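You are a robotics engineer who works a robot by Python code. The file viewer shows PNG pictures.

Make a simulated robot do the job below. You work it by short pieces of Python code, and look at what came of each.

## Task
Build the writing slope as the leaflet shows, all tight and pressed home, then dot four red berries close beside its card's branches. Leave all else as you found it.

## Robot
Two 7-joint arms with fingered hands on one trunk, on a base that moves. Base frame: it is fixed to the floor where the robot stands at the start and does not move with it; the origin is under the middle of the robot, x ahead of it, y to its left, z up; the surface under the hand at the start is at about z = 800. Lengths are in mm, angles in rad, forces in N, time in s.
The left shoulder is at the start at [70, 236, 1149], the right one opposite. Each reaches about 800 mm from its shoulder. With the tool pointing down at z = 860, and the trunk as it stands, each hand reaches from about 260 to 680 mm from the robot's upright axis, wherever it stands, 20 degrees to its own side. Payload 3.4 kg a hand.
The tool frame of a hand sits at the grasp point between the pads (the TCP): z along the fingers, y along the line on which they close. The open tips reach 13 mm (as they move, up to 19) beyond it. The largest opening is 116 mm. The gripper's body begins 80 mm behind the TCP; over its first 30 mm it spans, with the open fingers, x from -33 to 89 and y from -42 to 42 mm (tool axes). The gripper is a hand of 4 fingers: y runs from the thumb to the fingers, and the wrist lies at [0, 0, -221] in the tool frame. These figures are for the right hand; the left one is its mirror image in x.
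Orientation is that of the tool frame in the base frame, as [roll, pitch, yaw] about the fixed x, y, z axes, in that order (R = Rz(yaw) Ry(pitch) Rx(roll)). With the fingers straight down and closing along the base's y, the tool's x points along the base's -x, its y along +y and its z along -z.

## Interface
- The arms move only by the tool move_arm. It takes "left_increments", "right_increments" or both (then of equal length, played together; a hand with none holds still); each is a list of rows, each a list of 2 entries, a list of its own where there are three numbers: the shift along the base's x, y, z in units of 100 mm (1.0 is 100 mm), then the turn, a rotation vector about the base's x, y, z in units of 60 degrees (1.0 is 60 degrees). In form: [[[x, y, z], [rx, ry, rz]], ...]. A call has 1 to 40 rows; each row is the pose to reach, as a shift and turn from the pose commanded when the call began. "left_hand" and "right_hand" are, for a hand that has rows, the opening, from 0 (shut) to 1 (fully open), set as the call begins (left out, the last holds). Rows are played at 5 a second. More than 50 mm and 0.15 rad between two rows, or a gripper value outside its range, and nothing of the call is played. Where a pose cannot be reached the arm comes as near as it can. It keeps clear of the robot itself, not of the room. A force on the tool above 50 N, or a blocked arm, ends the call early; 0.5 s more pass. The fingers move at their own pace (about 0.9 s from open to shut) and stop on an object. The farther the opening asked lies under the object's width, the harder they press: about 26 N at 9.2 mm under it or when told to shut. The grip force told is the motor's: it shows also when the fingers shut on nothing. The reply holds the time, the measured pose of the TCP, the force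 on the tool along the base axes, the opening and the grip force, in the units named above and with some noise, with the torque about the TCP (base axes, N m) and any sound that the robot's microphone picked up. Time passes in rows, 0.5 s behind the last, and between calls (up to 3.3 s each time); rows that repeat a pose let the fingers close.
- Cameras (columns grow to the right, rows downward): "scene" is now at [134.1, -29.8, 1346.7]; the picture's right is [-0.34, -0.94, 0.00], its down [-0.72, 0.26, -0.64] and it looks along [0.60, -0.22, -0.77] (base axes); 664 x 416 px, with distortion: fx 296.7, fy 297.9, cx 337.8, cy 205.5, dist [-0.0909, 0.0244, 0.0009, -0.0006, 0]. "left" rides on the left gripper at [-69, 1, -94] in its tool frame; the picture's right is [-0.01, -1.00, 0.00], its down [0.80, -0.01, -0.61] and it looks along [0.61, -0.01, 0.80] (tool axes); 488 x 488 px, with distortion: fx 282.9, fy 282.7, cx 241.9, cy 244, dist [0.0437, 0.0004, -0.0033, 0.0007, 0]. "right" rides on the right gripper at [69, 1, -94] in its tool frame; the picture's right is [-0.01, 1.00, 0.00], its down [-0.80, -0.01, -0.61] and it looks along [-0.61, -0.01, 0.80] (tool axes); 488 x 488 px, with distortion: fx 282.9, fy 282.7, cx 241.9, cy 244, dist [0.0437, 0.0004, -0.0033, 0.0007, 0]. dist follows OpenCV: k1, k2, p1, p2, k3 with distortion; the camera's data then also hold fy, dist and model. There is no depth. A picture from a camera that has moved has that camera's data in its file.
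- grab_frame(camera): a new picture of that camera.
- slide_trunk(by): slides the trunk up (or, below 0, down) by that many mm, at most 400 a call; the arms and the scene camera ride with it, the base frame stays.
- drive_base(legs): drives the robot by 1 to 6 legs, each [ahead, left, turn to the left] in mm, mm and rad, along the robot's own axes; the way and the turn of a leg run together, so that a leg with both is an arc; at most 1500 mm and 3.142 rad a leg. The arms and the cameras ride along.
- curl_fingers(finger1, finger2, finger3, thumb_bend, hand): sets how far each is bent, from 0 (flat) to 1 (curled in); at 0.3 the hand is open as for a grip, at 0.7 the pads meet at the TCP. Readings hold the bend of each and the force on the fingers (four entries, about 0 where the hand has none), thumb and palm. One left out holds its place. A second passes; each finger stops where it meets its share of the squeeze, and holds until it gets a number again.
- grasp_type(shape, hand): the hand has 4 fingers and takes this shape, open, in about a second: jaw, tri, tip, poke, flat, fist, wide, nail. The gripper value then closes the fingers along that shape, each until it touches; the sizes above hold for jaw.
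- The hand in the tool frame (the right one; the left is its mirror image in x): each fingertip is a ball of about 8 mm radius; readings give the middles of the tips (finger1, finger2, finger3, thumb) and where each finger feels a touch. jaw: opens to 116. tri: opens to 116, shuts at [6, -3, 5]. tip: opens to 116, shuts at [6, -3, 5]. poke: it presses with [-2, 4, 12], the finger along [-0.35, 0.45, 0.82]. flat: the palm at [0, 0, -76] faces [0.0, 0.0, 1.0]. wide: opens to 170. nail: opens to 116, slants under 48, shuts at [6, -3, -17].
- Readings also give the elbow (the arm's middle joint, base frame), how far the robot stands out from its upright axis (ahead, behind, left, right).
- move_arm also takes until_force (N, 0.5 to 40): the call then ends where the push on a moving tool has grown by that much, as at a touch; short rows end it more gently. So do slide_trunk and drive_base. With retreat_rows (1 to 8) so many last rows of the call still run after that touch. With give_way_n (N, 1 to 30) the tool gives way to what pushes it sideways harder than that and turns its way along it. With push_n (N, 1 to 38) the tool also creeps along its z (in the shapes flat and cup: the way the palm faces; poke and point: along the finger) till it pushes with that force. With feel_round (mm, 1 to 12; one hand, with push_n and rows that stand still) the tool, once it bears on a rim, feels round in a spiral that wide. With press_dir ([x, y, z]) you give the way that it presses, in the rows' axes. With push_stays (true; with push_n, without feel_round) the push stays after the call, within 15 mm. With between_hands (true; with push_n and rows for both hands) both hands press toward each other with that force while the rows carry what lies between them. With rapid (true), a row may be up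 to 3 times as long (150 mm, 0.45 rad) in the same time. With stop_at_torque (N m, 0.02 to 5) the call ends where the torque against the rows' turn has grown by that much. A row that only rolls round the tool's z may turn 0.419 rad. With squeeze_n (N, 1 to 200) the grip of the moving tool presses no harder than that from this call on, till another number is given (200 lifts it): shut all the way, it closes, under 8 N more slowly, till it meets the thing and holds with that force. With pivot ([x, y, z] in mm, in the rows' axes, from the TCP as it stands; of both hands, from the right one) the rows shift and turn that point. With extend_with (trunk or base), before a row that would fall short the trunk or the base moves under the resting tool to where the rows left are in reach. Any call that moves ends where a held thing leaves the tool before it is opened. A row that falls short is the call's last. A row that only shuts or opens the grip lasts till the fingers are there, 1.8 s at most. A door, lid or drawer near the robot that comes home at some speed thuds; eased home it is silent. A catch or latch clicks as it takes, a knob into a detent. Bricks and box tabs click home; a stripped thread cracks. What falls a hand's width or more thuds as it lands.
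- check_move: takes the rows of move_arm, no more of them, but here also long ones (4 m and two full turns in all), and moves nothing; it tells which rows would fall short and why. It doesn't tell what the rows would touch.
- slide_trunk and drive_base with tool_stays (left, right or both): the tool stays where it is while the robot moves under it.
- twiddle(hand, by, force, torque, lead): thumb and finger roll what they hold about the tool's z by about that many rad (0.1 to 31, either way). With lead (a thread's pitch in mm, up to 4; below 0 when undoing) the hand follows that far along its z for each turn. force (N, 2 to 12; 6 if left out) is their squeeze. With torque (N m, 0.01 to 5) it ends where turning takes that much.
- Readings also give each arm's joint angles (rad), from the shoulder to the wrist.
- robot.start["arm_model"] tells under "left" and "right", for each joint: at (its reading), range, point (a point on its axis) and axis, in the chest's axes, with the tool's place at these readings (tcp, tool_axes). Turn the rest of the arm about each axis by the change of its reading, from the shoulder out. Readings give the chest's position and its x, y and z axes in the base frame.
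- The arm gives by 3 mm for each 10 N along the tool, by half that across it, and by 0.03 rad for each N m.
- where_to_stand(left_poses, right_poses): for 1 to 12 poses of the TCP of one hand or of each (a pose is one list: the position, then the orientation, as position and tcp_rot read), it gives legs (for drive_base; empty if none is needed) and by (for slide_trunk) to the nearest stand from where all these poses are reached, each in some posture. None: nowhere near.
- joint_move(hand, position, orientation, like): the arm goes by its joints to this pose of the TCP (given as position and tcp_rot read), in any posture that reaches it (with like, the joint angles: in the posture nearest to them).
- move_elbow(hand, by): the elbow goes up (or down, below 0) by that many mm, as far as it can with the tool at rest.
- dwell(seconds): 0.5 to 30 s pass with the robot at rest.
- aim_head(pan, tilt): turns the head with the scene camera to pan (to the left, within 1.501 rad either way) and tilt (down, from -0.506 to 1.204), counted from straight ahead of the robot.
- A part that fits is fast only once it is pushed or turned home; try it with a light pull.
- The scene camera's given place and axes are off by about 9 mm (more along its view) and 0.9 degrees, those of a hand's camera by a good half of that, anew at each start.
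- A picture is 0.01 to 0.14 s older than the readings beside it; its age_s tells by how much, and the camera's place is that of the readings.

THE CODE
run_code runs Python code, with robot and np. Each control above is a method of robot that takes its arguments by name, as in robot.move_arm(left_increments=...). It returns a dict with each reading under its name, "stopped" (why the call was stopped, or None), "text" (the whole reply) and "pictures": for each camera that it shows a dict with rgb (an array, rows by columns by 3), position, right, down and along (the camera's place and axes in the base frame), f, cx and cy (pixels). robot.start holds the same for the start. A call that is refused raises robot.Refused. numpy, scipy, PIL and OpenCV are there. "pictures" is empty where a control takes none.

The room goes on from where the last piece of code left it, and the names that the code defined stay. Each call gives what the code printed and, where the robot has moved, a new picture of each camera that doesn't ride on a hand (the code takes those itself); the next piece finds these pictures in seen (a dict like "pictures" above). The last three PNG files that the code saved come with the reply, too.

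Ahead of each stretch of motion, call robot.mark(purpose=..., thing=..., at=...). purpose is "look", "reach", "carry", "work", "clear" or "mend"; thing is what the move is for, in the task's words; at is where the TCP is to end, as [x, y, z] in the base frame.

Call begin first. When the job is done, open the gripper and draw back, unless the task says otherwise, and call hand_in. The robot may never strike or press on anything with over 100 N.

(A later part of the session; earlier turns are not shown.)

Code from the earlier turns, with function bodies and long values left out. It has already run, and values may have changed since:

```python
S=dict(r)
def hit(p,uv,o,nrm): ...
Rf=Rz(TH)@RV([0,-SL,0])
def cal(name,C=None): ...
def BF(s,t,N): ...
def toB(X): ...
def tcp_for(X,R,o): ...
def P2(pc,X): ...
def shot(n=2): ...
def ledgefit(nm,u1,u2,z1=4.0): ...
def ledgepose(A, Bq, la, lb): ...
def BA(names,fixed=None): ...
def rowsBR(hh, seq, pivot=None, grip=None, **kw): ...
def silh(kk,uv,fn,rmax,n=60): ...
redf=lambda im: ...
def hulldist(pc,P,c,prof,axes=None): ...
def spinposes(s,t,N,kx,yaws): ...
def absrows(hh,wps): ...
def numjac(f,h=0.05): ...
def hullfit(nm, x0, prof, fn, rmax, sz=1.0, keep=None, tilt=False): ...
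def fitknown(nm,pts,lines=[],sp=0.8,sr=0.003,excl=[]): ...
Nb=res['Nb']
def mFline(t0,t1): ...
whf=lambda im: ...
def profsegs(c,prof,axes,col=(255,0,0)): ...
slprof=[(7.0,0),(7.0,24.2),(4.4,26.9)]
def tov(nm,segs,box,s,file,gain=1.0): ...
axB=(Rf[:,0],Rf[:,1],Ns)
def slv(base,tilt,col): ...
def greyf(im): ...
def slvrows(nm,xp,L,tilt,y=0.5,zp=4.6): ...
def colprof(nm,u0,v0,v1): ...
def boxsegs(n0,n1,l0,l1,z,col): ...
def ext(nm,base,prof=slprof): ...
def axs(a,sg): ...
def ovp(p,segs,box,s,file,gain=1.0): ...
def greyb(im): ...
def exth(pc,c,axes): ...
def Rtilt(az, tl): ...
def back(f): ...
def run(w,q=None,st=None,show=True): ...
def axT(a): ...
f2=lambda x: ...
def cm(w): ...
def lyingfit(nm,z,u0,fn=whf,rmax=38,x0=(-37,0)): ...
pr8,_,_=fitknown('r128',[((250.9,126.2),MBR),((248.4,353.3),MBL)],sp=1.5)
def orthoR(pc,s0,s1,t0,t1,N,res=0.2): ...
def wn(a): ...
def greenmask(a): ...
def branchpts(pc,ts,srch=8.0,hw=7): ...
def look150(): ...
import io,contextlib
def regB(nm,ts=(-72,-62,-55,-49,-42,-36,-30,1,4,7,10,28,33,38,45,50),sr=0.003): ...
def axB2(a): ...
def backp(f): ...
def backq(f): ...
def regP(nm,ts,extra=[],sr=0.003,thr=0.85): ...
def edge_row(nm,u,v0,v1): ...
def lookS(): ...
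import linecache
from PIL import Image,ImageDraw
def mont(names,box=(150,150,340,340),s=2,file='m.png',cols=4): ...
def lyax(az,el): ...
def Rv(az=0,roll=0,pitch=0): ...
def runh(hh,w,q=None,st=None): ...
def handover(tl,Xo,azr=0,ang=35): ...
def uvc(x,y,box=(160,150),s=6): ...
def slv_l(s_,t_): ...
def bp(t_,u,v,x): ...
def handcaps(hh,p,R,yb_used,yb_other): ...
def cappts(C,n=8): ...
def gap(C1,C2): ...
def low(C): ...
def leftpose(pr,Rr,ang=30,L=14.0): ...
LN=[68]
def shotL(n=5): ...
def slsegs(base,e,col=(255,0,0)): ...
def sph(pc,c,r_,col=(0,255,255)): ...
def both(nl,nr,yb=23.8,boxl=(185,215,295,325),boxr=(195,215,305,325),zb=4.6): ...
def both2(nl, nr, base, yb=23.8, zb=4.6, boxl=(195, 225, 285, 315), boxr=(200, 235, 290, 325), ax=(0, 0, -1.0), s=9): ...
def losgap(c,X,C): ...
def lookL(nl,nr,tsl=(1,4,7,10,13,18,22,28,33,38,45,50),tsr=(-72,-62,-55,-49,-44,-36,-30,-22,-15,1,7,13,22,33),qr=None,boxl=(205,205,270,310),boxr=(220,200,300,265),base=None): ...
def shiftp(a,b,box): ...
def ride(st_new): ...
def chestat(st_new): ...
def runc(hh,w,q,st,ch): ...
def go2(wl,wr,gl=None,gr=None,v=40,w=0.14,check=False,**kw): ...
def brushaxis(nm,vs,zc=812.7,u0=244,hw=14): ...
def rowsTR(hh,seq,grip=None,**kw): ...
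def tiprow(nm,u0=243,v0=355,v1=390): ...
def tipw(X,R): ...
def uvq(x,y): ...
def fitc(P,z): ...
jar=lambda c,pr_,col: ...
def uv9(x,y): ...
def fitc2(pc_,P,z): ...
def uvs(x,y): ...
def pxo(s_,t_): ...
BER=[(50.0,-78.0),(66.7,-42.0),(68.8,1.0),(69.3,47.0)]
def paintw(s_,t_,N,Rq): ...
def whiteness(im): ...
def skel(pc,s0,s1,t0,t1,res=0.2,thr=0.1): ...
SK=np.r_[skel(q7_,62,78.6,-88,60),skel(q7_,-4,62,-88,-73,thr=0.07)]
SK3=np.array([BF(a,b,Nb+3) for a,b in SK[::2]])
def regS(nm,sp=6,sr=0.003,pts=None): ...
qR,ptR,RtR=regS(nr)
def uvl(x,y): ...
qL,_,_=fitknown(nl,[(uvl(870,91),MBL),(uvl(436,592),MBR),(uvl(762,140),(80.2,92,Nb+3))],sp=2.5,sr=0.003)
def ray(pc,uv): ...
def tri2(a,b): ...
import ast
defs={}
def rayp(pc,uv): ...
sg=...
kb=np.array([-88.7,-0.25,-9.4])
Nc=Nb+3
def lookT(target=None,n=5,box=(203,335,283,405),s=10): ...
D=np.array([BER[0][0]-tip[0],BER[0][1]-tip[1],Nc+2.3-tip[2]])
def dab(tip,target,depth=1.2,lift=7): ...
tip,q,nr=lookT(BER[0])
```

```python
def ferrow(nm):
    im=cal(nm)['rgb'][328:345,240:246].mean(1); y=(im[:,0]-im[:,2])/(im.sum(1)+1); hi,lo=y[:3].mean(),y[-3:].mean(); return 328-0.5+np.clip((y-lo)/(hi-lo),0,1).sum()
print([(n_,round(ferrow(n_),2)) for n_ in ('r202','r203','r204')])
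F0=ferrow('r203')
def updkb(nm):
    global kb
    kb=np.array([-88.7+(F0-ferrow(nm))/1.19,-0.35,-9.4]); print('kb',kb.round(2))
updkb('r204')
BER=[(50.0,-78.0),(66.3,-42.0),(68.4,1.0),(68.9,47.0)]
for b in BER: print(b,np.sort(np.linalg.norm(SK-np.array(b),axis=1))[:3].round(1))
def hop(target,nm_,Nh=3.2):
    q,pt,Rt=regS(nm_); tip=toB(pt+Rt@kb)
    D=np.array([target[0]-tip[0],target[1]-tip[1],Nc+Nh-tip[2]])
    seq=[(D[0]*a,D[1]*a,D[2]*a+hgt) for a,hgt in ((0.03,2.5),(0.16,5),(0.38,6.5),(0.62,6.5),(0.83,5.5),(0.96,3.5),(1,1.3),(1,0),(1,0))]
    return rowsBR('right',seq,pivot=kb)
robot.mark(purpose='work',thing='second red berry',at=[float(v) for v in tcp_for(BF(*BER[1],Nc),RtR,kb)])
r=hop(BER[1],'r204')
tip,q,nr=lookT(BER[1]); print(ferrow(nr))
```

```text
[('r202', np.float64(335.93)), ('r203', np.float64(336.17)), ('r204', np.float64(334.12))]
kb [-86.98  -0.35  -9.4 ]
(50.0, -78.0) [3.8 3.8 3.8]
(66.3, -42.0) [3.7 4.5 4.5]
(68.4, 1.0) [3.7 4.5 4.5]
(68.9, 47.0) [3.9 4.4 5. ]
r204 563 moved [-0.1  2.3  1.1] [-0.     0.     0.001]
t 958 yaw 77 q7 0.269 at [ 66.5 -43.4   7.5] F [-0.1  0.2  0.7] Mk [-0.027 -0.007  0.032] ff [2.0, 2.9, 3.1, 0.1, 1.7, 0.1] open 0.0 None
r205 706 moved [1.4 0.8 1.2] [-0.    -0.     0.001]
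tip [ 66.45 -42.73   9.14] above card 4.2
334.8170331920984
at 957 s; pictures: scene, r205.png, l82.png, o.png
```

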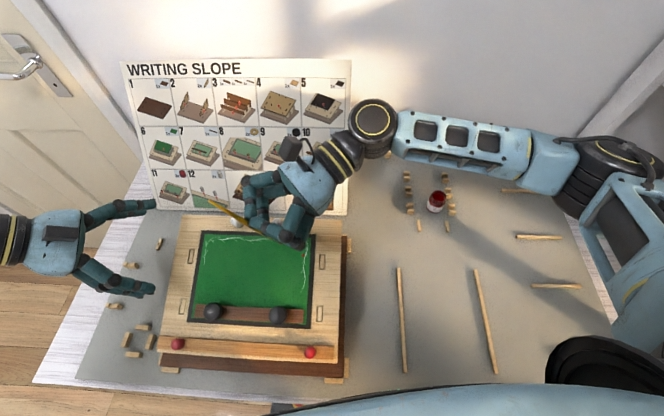

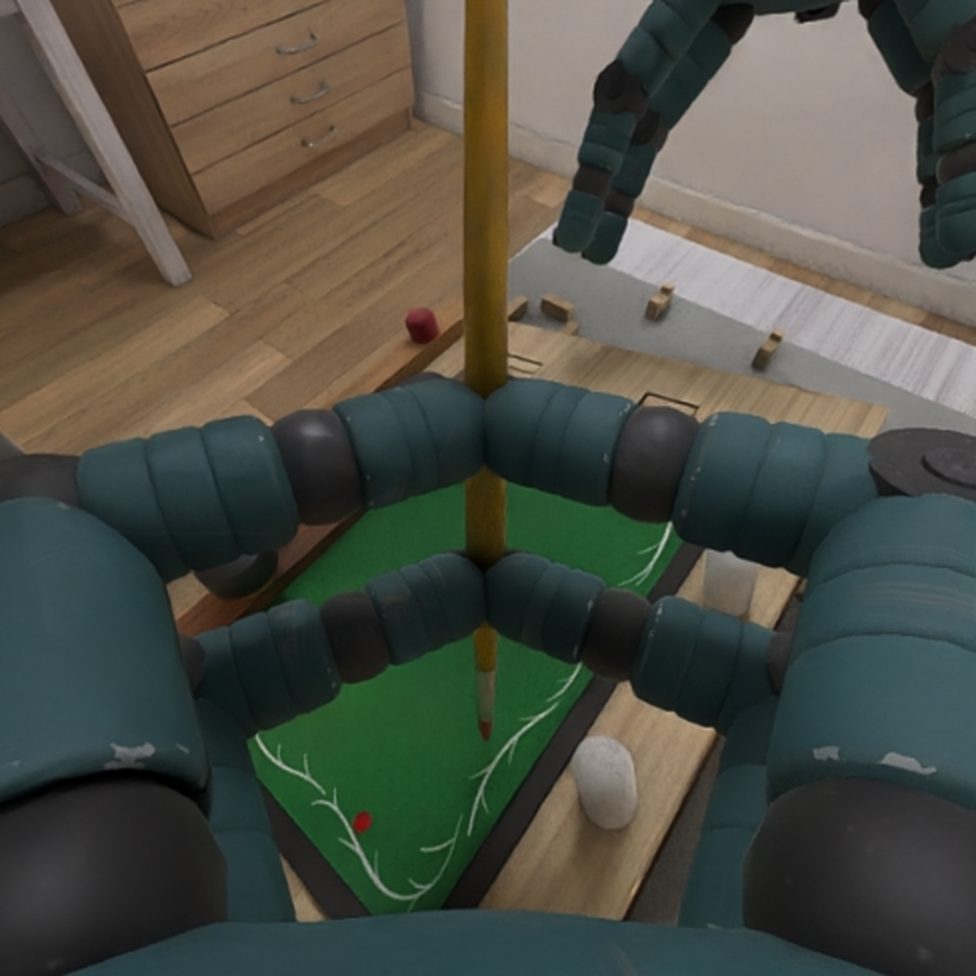

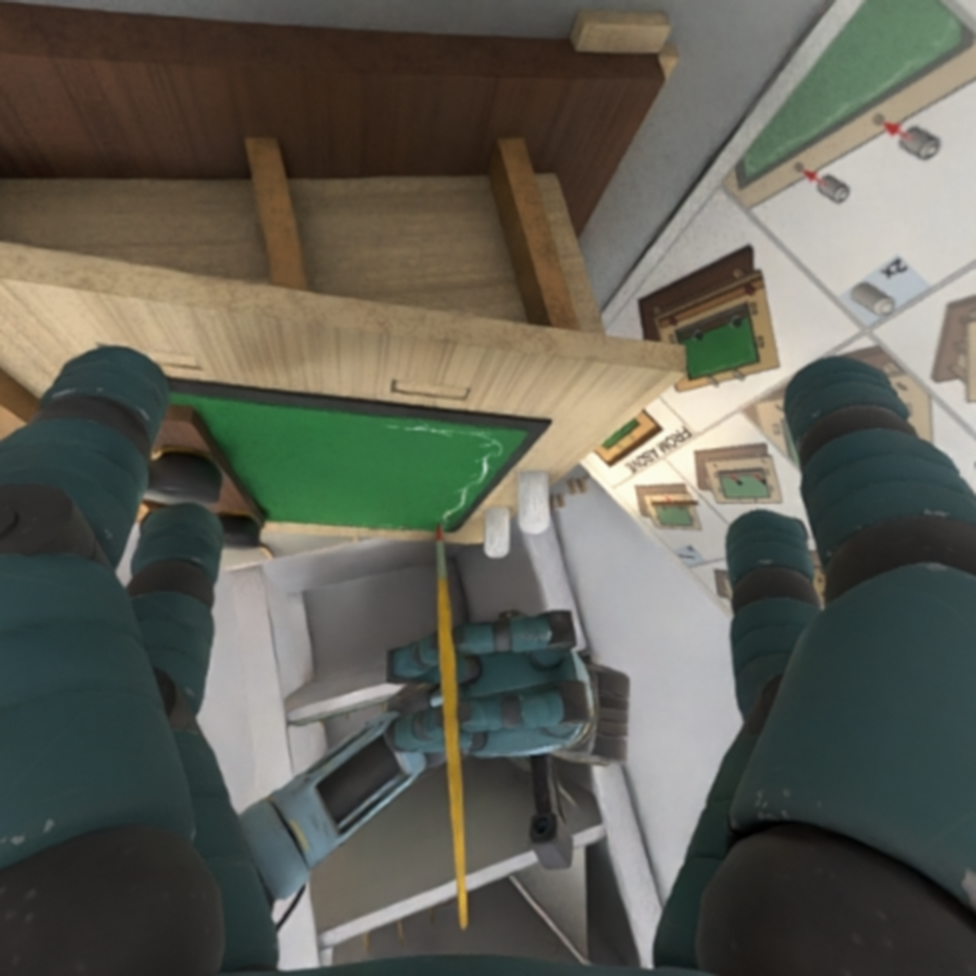

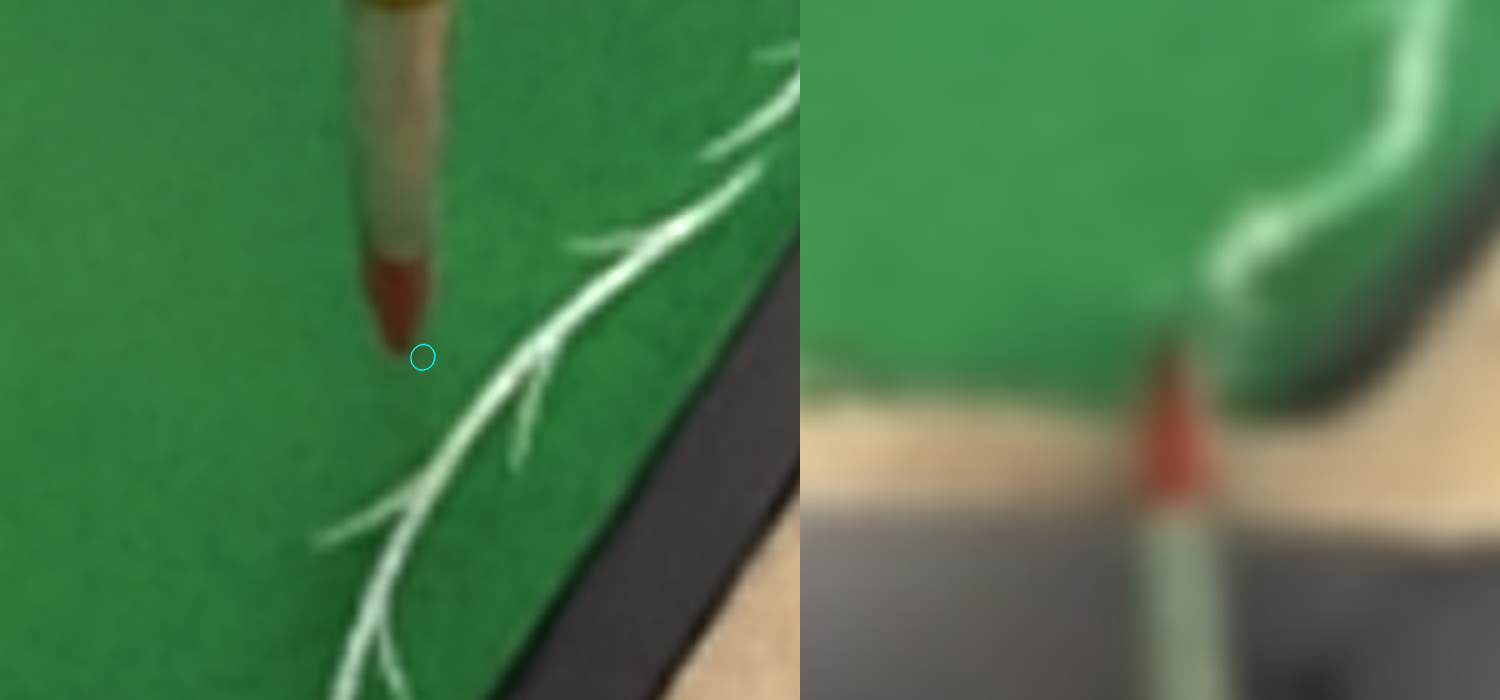

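```python
def brushL(nl_,nr_,vs):
    q,pt,Rt=regS(nr_); im=cal(nl_)['rgb']; y=(im[...,0]-im[...,2])/(im.sum(2)+1); out=[]
    for v in vs:
        X0=pt+Rt@np.array([0,0,-9.5]); 
        L=P2(qL,np.array([pt+Rt@np.array([x,0,-9.5]) for x in np.linspace(-90,100,40)])); u0=int(round(np.interp(v,L[:,1],L[:,0])))
        seg=y[v-1:v+2,u0-7:u0+8].mean(0); w=np.clip(seg-0.08,0,None); uc=u0-7+(w*np.arange(15)).sum()/w.sum()
        X=hit(qL,(uc,v),pt+Rt@np.array([0,-0.3,0]),Rt[:,1]); out.append((Rt.T@(X-pt))[[0,2]])
    return np.array(out)
for a,b in (('l80','r203'),('l81','r204'),('l82','r205')):
    o=brushL(a,b,(300,306,312,388,396,404,412,420,428)); c=np.polyfit(o[:,0],o[:,1],1); print(a,'slope',c[0].round(4),'z at -19/19',np.polyval(c,[-19,19]).round(2),'tip',np.polyval(c,-88).round(2))
print(S['right_touch'],S['right_fingertips'])
for n_ in ('r197','r202','r203','r204','r205'):
    im=cal(n_)['rgb']; y=(im[...,0]-im[...,2])/(im.sum(2)+1)
    print(n_,[round(float(np.clip((y[v-3:v+4,228:259].mean(0)-0.2)/0.1,0,1).sum()),2) for v in (255,262)])
mont(['r203','r204','r205'],box=(218,180,268,375),s=5,cols=3,file='m1.png')
```

```text
r203 560 moved [0.2 1.5 0.8] [-0. -0.  0.]
l80 slope -0.0208 z at -19/19 [ -9.54 -10.34] tip -8.11
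r204 563 moved [-0.1  2.3  1.1] [-0.     0.     0.001]
l81 slope -0.0119 z at -19/19 [-9.23 -9.68] tip -8.41
r205 706 moved [1.4 0.8 1.2] [-0.    -0.     0.001]
l82 slope -0.0075 z at -19/19 [-8.79 -9.08] tip -8.28
[[13.7, 2.7, -11.6], [-15.5, 3.0, -10.6], [-14.2, -3.7, -10.5], [15.0, -3.3, -10.5]] [[19.3, 6.8, -19.4], [-19.3, 7.1, -17.3], [-19.4, -6.4, -18.1], [18.7, -5.6, -19.5]]
r197 [18.24, 18.32]
r202 [18.45, 18.25]
r203 [18.15, 18.17]
r204 [18.43, 17.9]
r205 [18.69, 18.44]
at 957 s; pictures: m1.png
```

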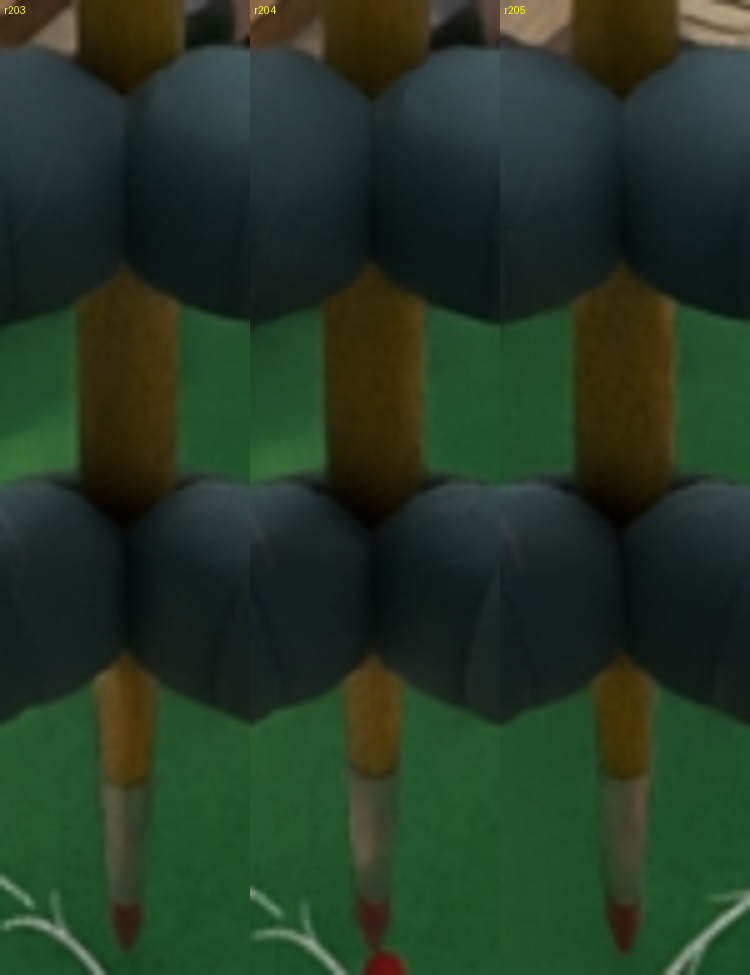

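```python
kb=np.array([-88.0,-0.35,-9.8])
def dab2(nm_,target,depth=1.2,F=1.2):
    q,pt,Rt=regS(nm_); tip=toB(pt+Rt@kb); a=Rf.T@Rt[:,0]; a=a/a[2]; h0=tip[2]-Nc
    at=lambda hgt:tuple(np.array([target[0],target[1],Nc])+a*hgt-tip)
    hs=[max(h0-1.0,2.2)]+list(np.arange(1.6,-depth-0.01,-0.4))+[-depth]
    seq=[at(x) for x in hs]+[at(-depth+x) for x in (2,4.5,7)]
    print('start height',round(h0,2),[round(x,1) for x in hs])
    return rowsBR('right',seq,pivot=kb,until_force=F,retreat_rows=3)
r=dab2('r205',BER[1])
tip,q,nr=lookT(BER[1]); print(ferrow(nr))
```

```text
r205 706 moved [1.4 0.8 1.2] [-0.    -0.     0.001]
start height 3.28 [np.float64(2.3), np.float64(1.6), np.float64(1.2), np.float64(0.8), np.float64(0.4), np.float64(0.0), np.float64(-0.4), np.float64(-0.8), np.float64(-1.2), -1.2]
t 961 yaw 77 q7 0.274 at [ 66.6 -42.    7.9] F [-0.2  0.6 -0.9] Mk [-0.061  0.009  0.001] ff [2.0, 3.0, 3.1, 0.1, 1.8, 0.0] open 0.0 None
r206 693 moved [0.  2.3 1.6] [-0.  0.  0.]
tip [ 65.92 -41.23   8.66] above card 3.73
334.69022288471774
at 961 s; pictures: scene, r206.png, l83.png, o.png
```

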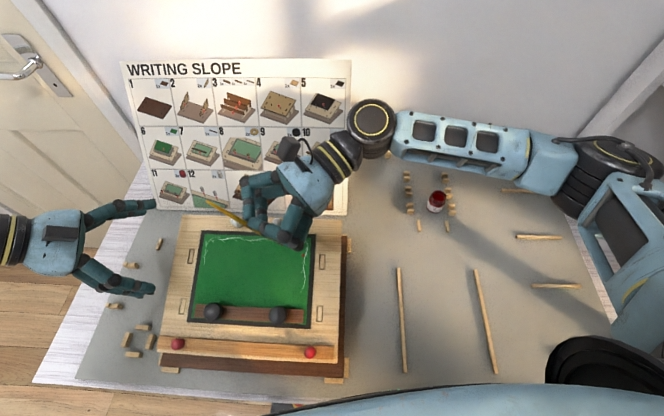

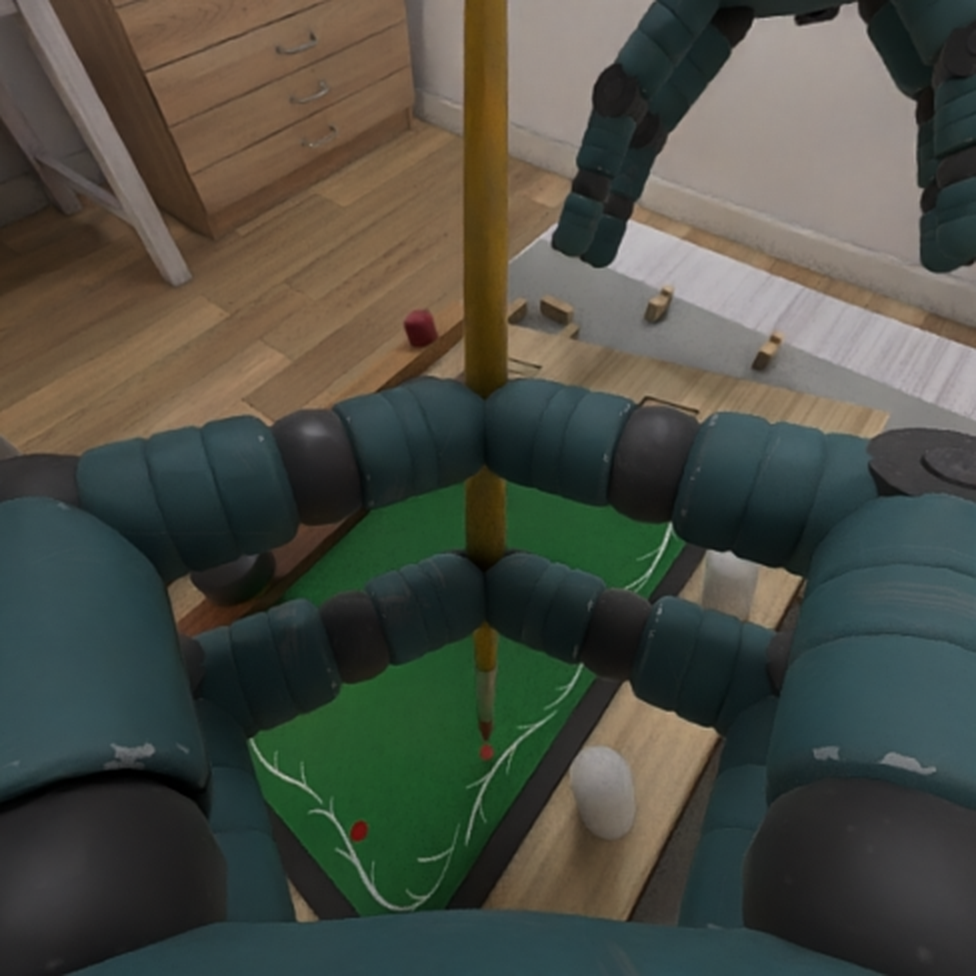

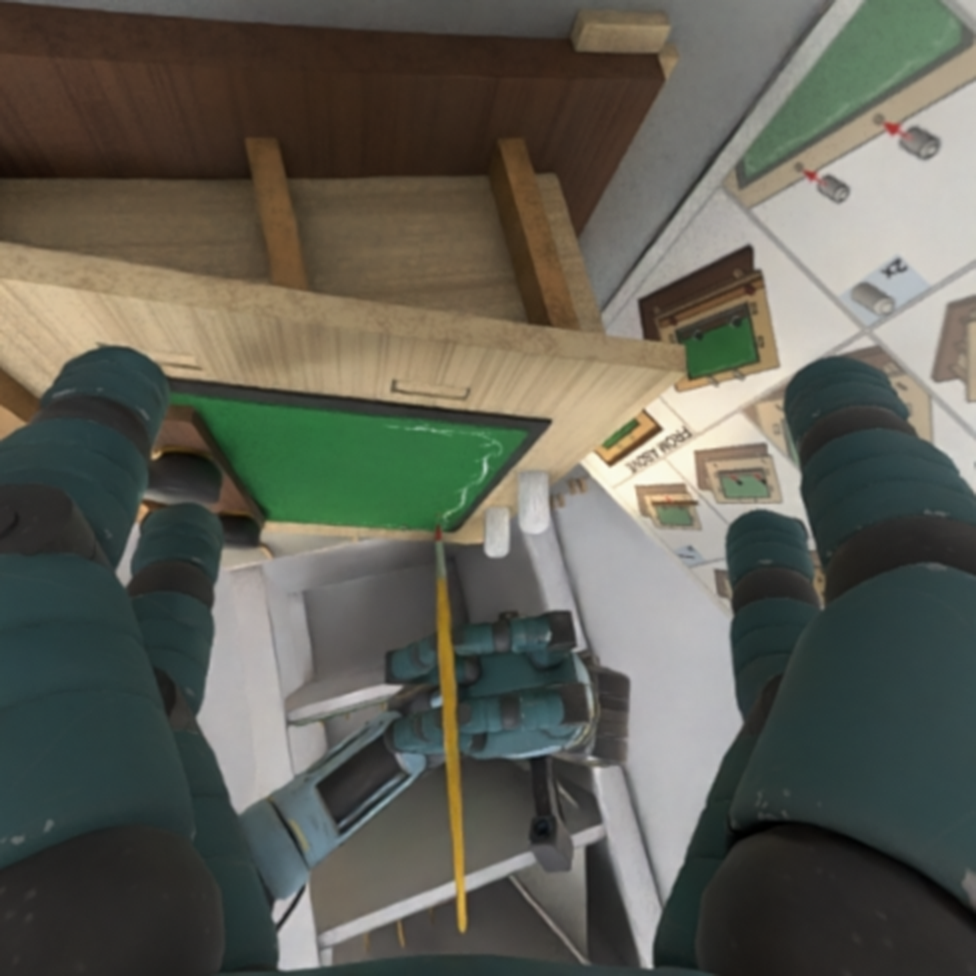

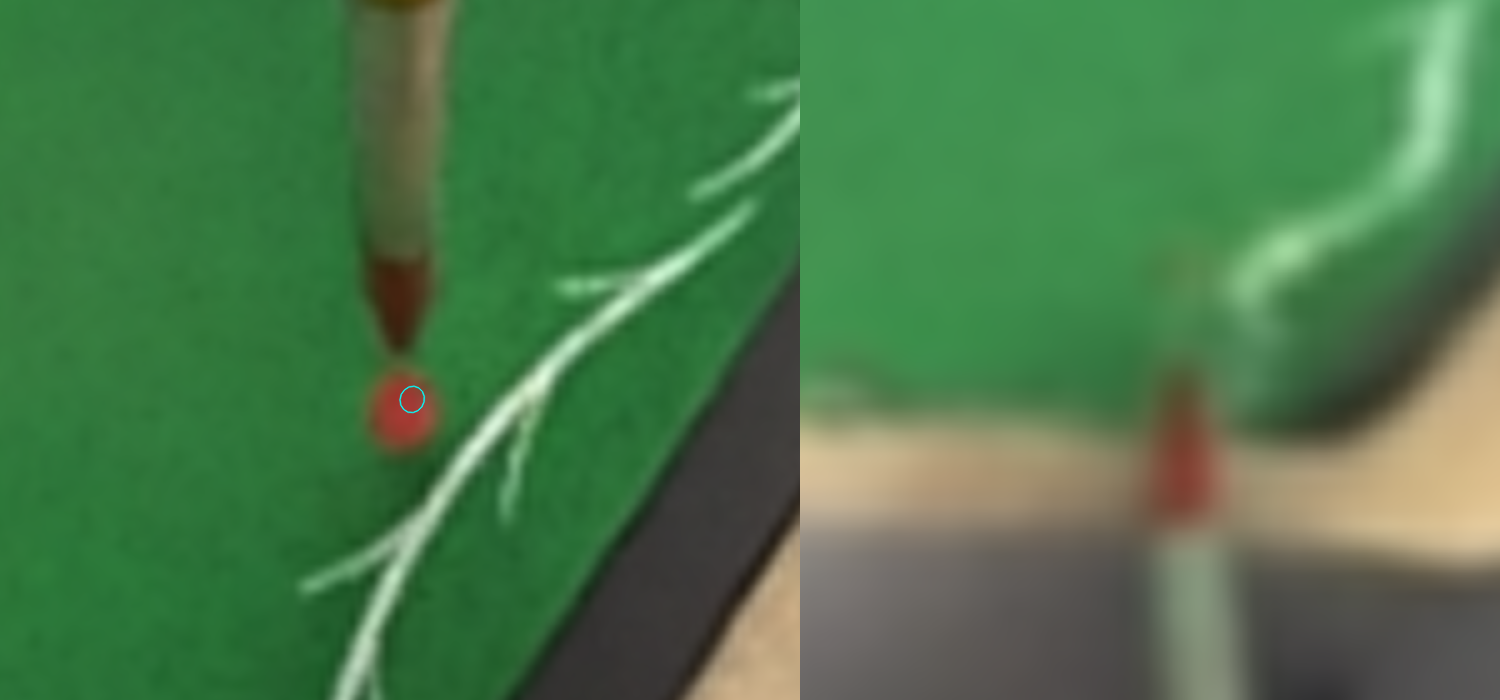

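```python
robot.mark(purpose='work',thing='third red berry',at=[float(v) for v in tcp_for(BF(*BER[2],Nc),RtR,kb)])
r=hop(BER[2],'r206')
tip,q,nr=lookT(BER[2]); print(ferrow(nr))
```

```text
r206 693 moved [0.  2.3 1.6] [-0.  0.  0.]
t 963 yaw 77 q7 0.302 at [69.3 -0.1  7.2] F [ 0.3 -0.1  0.1] Mk [ 0.02   0.024 -0.044] ff [2.7, 3.0, 3.1, 0.0, 2.4, 0.1] open 0.0 None
r207 329 moved [0.7 2.4 3.9] [-0. -0. -0.]
tip [69.16  0.25  9.53] above card 4.6
334.5921994678997
at 963 s; pictures: scene, r207.png, l84.png, o.png
```

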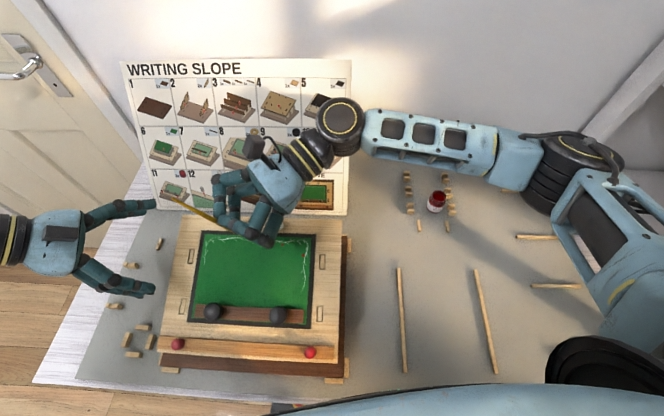

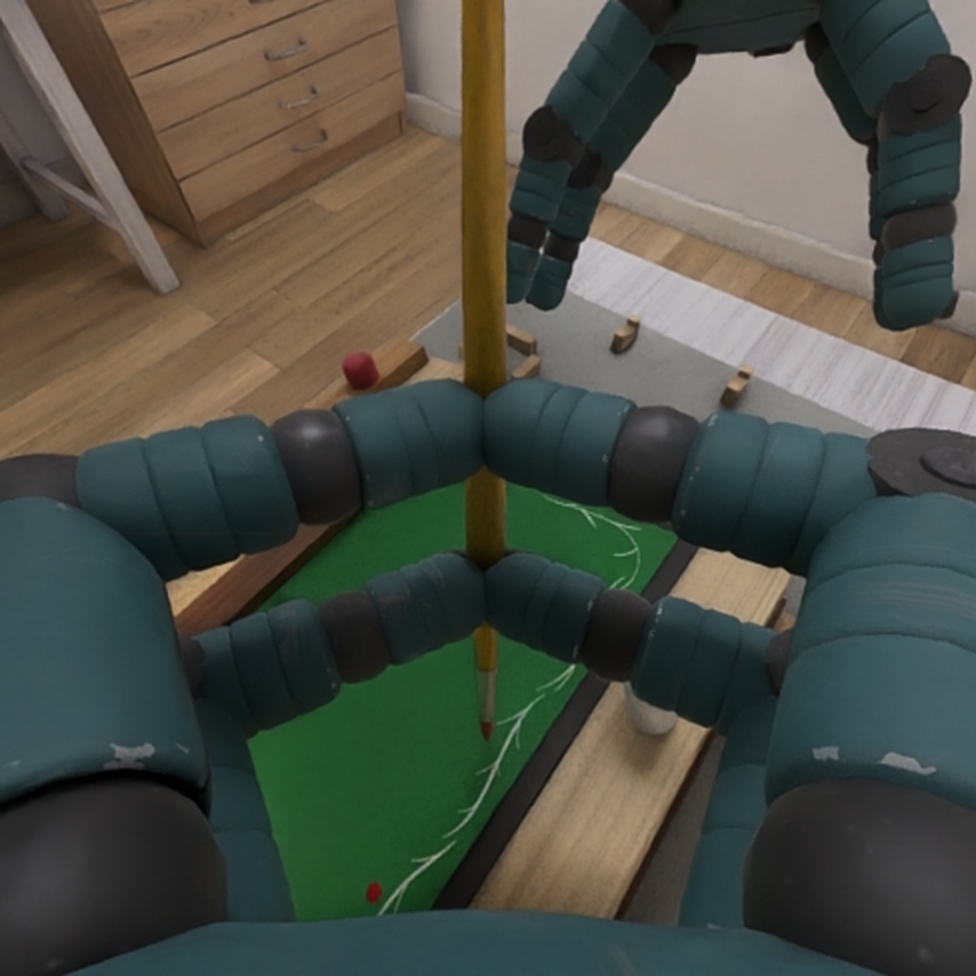

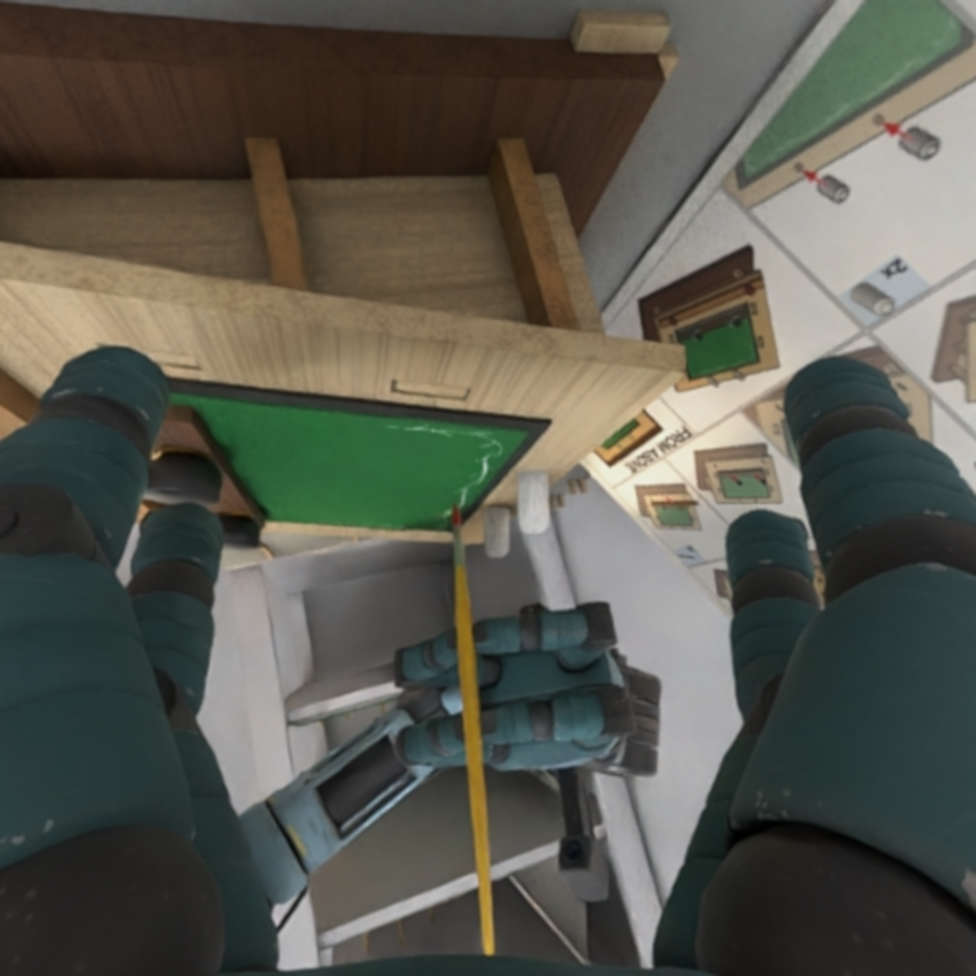

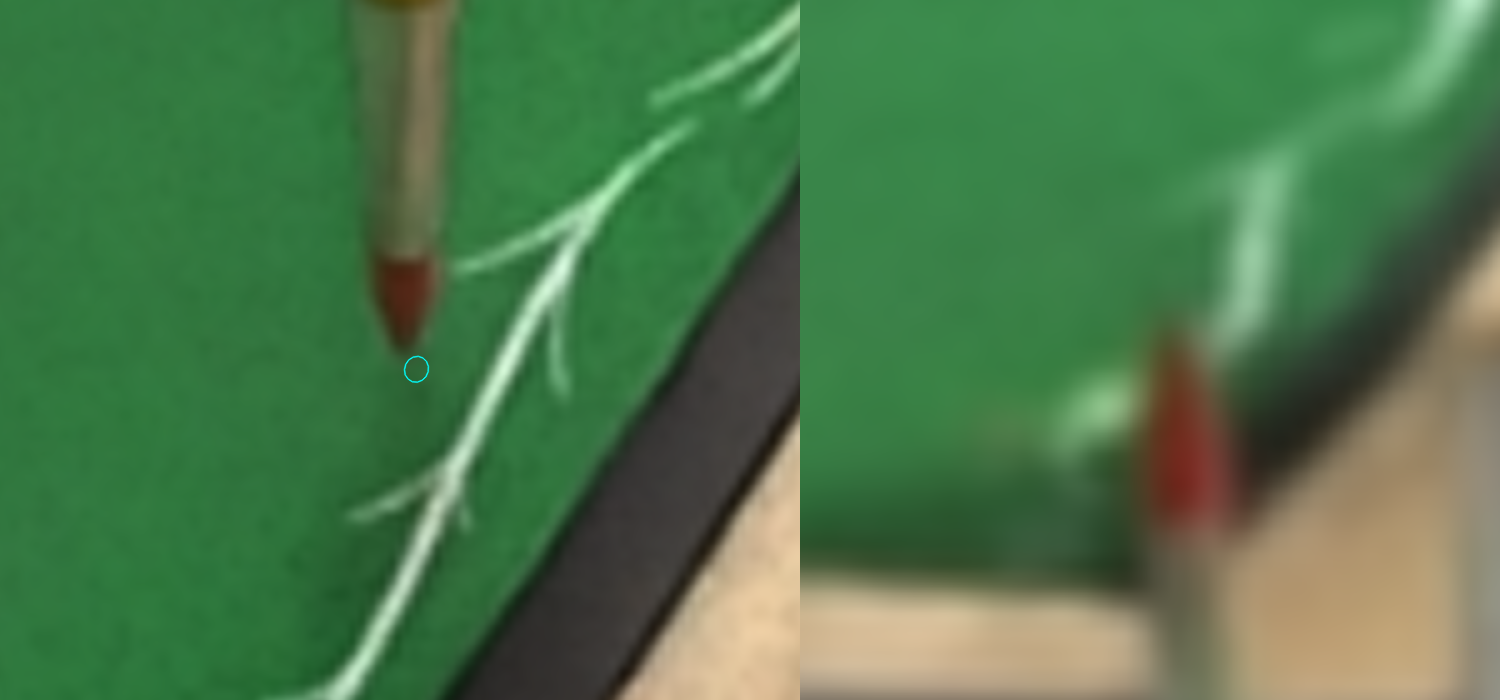

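```python
def tipL(nl_,nr_):
    with contextlib.redirect_stdout(io.StringIO()): q,pt,Rt=regS(nr_)
    ql=dict(qL); sh=shiftp('l79',nl_,(255,195,300,262)); im=cal(nl_)['rgb']
    u=P2(qL,pt+Rt@(kb+[33,0,0]))[0]+sh; u0,v0=int(round(u[0])),int(round(u[1]))
    y=((im[...,0]-im[...,2])/(im.sum(2)+1))[v0-6:v0+7,u0-1:u0+2].mean(1); lo,hi=y[:3].mean(),y[-3:].mean(); v=v0+6.5-np.clip((y-lo)/(hi-lo),0,1).sum()-sh[1]
    X,e=tri2(rayp(q,(242.9,ferrow(nr_))),rayp(qL,(u[0]-sh[0],v))); return toB(pt+Rt@kb)[2].round(2),(Rt.T@(X-pt)).round(2),sh
for a,b in (('l80','r203'),('l82','r205'),('l83','r206'),('l84','r207')): print(a,tipL(a,b))
```

```text
l80 (np.float64(8.7), array([-54.28,  -0.02, -11.12]), (-0.19, 0.13))
l82 (np.float64(8.21), array([-52.78,  -0.02, -11.41]), (-0.25, 0.19))
l83 (np.float64(8.66), array([-52.82,  -0.01, -11.31]), (-0.27, 0.14))
l84 (np.float64(9.53), array([-53.95,  -0.02, -10.48]), (-0.12, 0.14))
at 963 s; pictures: none, as the robot has not moved
```

```python
def dab3(nl_,nr_,target,depth=1.4,F=1.5):
    q,pt,Rt=regS(nr_); X=pt+Rt@(kb+[0,0.25,0]); dx=tipL(nl_,nr_)[1][0]+52.8
    d=X-q['position']; d/=np.linalg.norm(d); X=X+d*dx/(d@Rt[:,0])
    tip=toB(X); a=Rf.T@Rt[:,0]; a=a/a[2]; h0=tip[2]-Nc
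    at=lambda hgt:tuple(np.array([target[0],target[1],Nc])+a*hgt-tip)
    hs=[max(h0-1.0,2.2)]+list(np.linspace(1.6,-depth,7))+[-depth]
    seq=[at(x) for x in hs]+[at(-depth+x) for x in (2,4.5,7)]
    print('tip',tip.round(2),'start height',round(h0,2))
    return rowsBR('right',seq,pivot=kb,until_force=F,retreat_rows=3)
r=dab3('l84','r207',BER[2])
tip,q,nr=lookT(BER[2]); print(ferrow(nr))
```

```text
r207 329 moved [0.7 2.4 3.9] [-0. -0. -0.]
tip [68.88  0.58  8.27] start height 3.34
t 967 yaw 77 q7 0.314 at [68.8  2.5  8.5] F [-0.9  0.3 -0.6] Mk [-0.052 -0.099 -0.001] ff [3.0, 2.9, 2.6, 0.0, 2.8, 0.0] open 0.0 None
r208 323 moved [1.4 2.4 1.6] [ 0. -0. -0.]
tip [68.54  3.99 11.49] above card 6.56
334.75065735514437
at 967 s; pictures: scene, r208.png, l85.png, o.png
```

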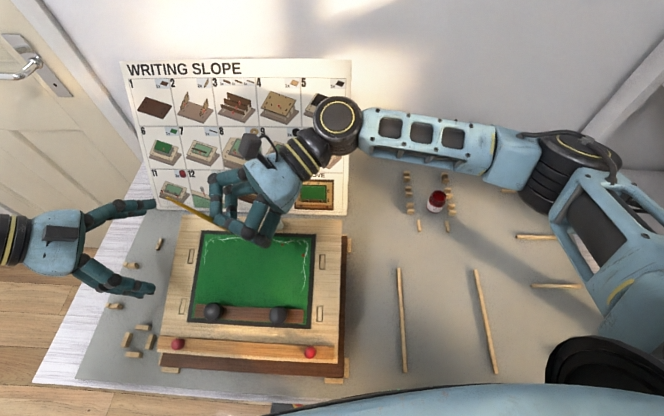

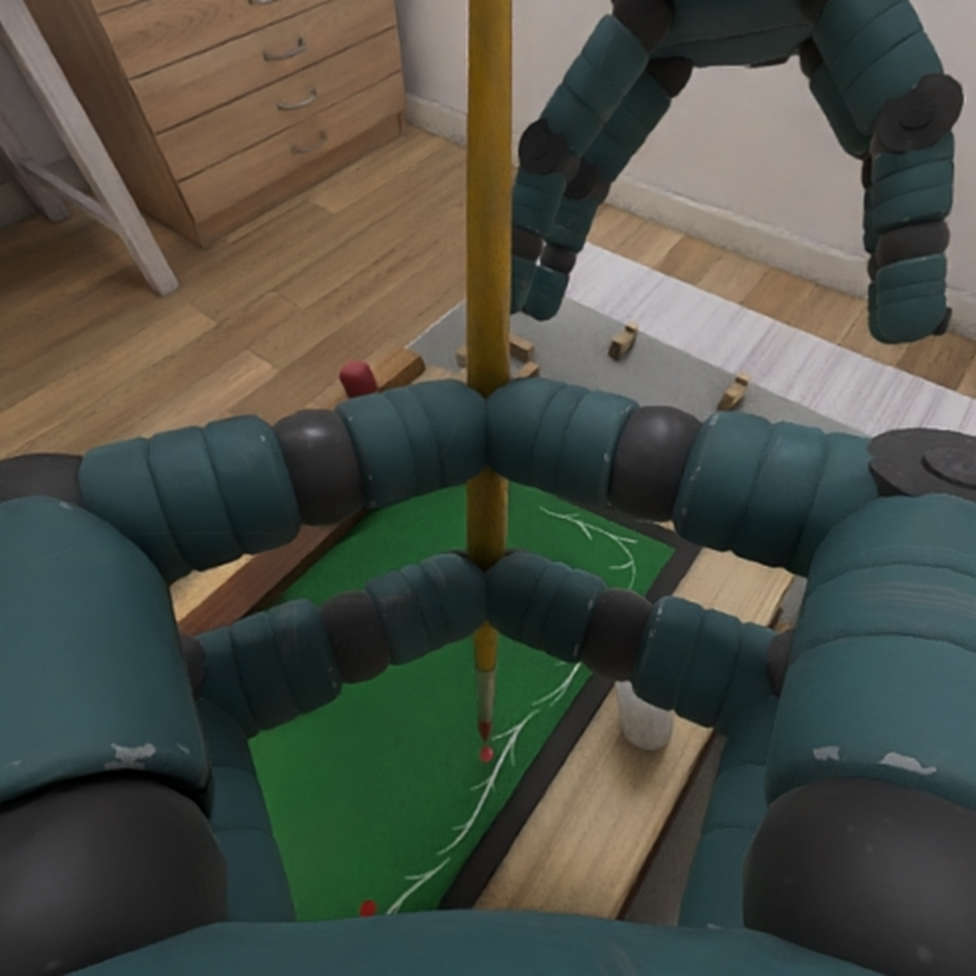

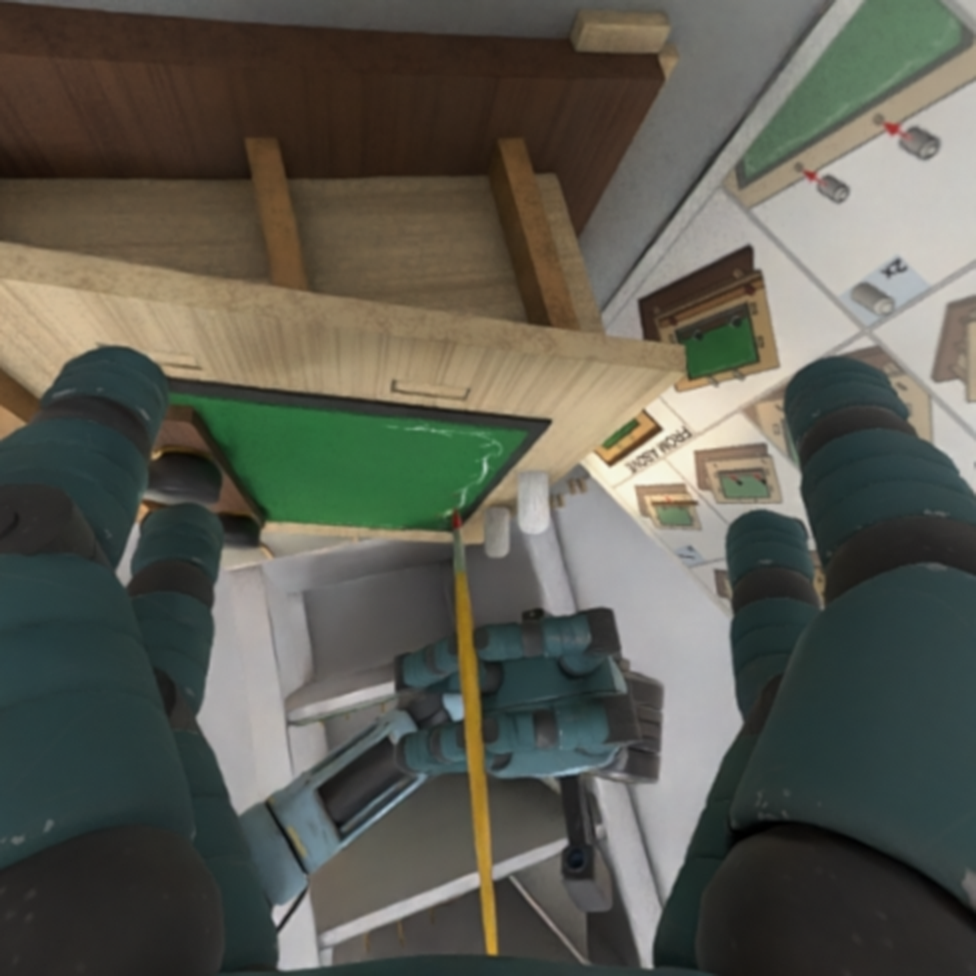

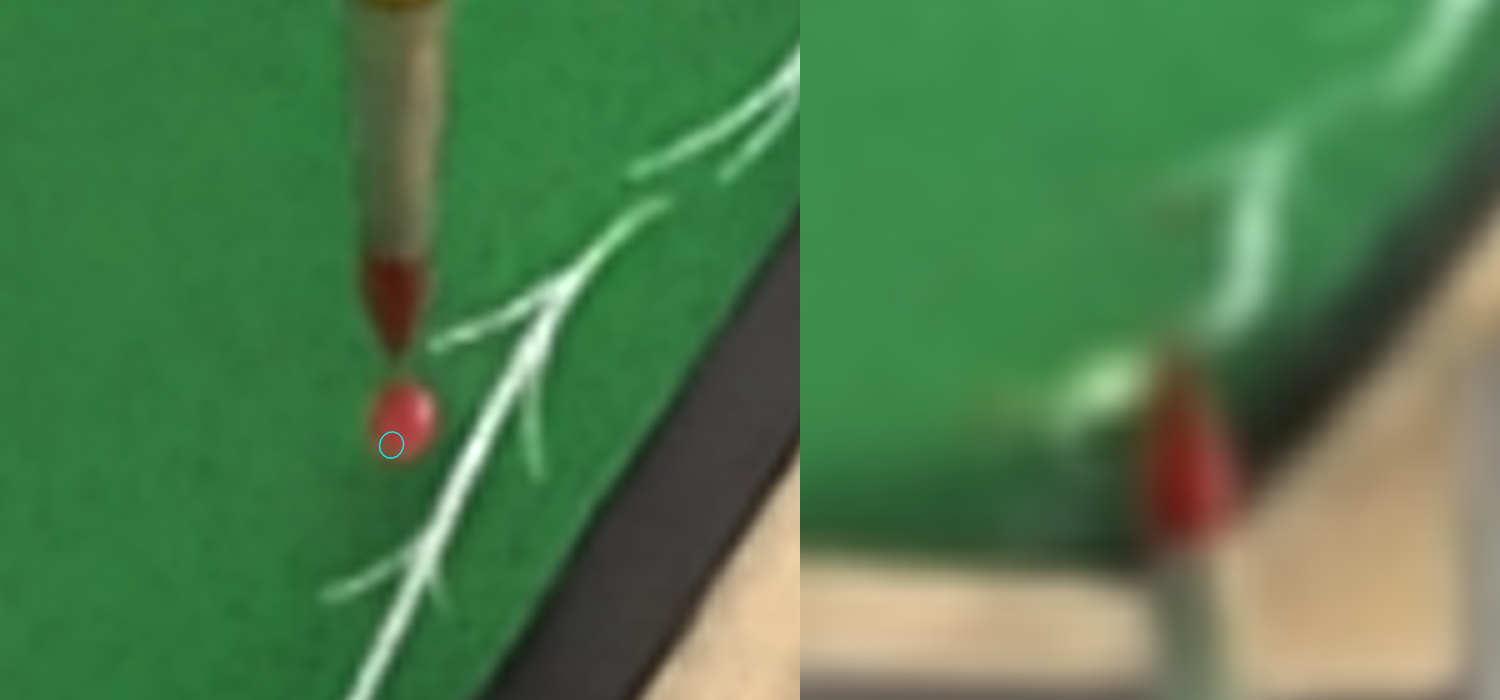

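```python
SK=np.r_[SK,skel(pr8,62,78.6,60,88)]; SK3=np.array([BF(a,b,Nb+3) for a,b in SK[::2]])
robot.mark(purpose='work',thing='fourth red berry',at=[float(v) for v in tcp_for(BF(*BER[3],Nc),RtR,kb)])
r=hop(BER[3],'r208',Nh=3.6)
tip,q,nr=lookT(BER[3]); print(ferrow(nr),tipL('l%d'%(LN[0]-1),nr))
```

```text
r208 361 moved [1.2 2.5 0.9] [-0.    -0.     0.001]
t 969 yaw 77 q7 0.325 at [68.6 45.   8.9] F [0.  0.5 0.5] Mk [-0.016  0.044  0.015] ff [2.5, 3.0, 3.2, 0.1, 2.2, 0.0] open 0.0 None
r209 325 moved [1.7 2.  3.4] [ 0. -0.  0.]
tip [69.58 46.5  10.79] above card 5.86
334.4679764644748 (np.float64(10.79), array([-53.62,  -0.02, -10.64]), (-0.09, 0.08))
at 969 s; pictures: scene, r209.png, l86.png, o.png
```

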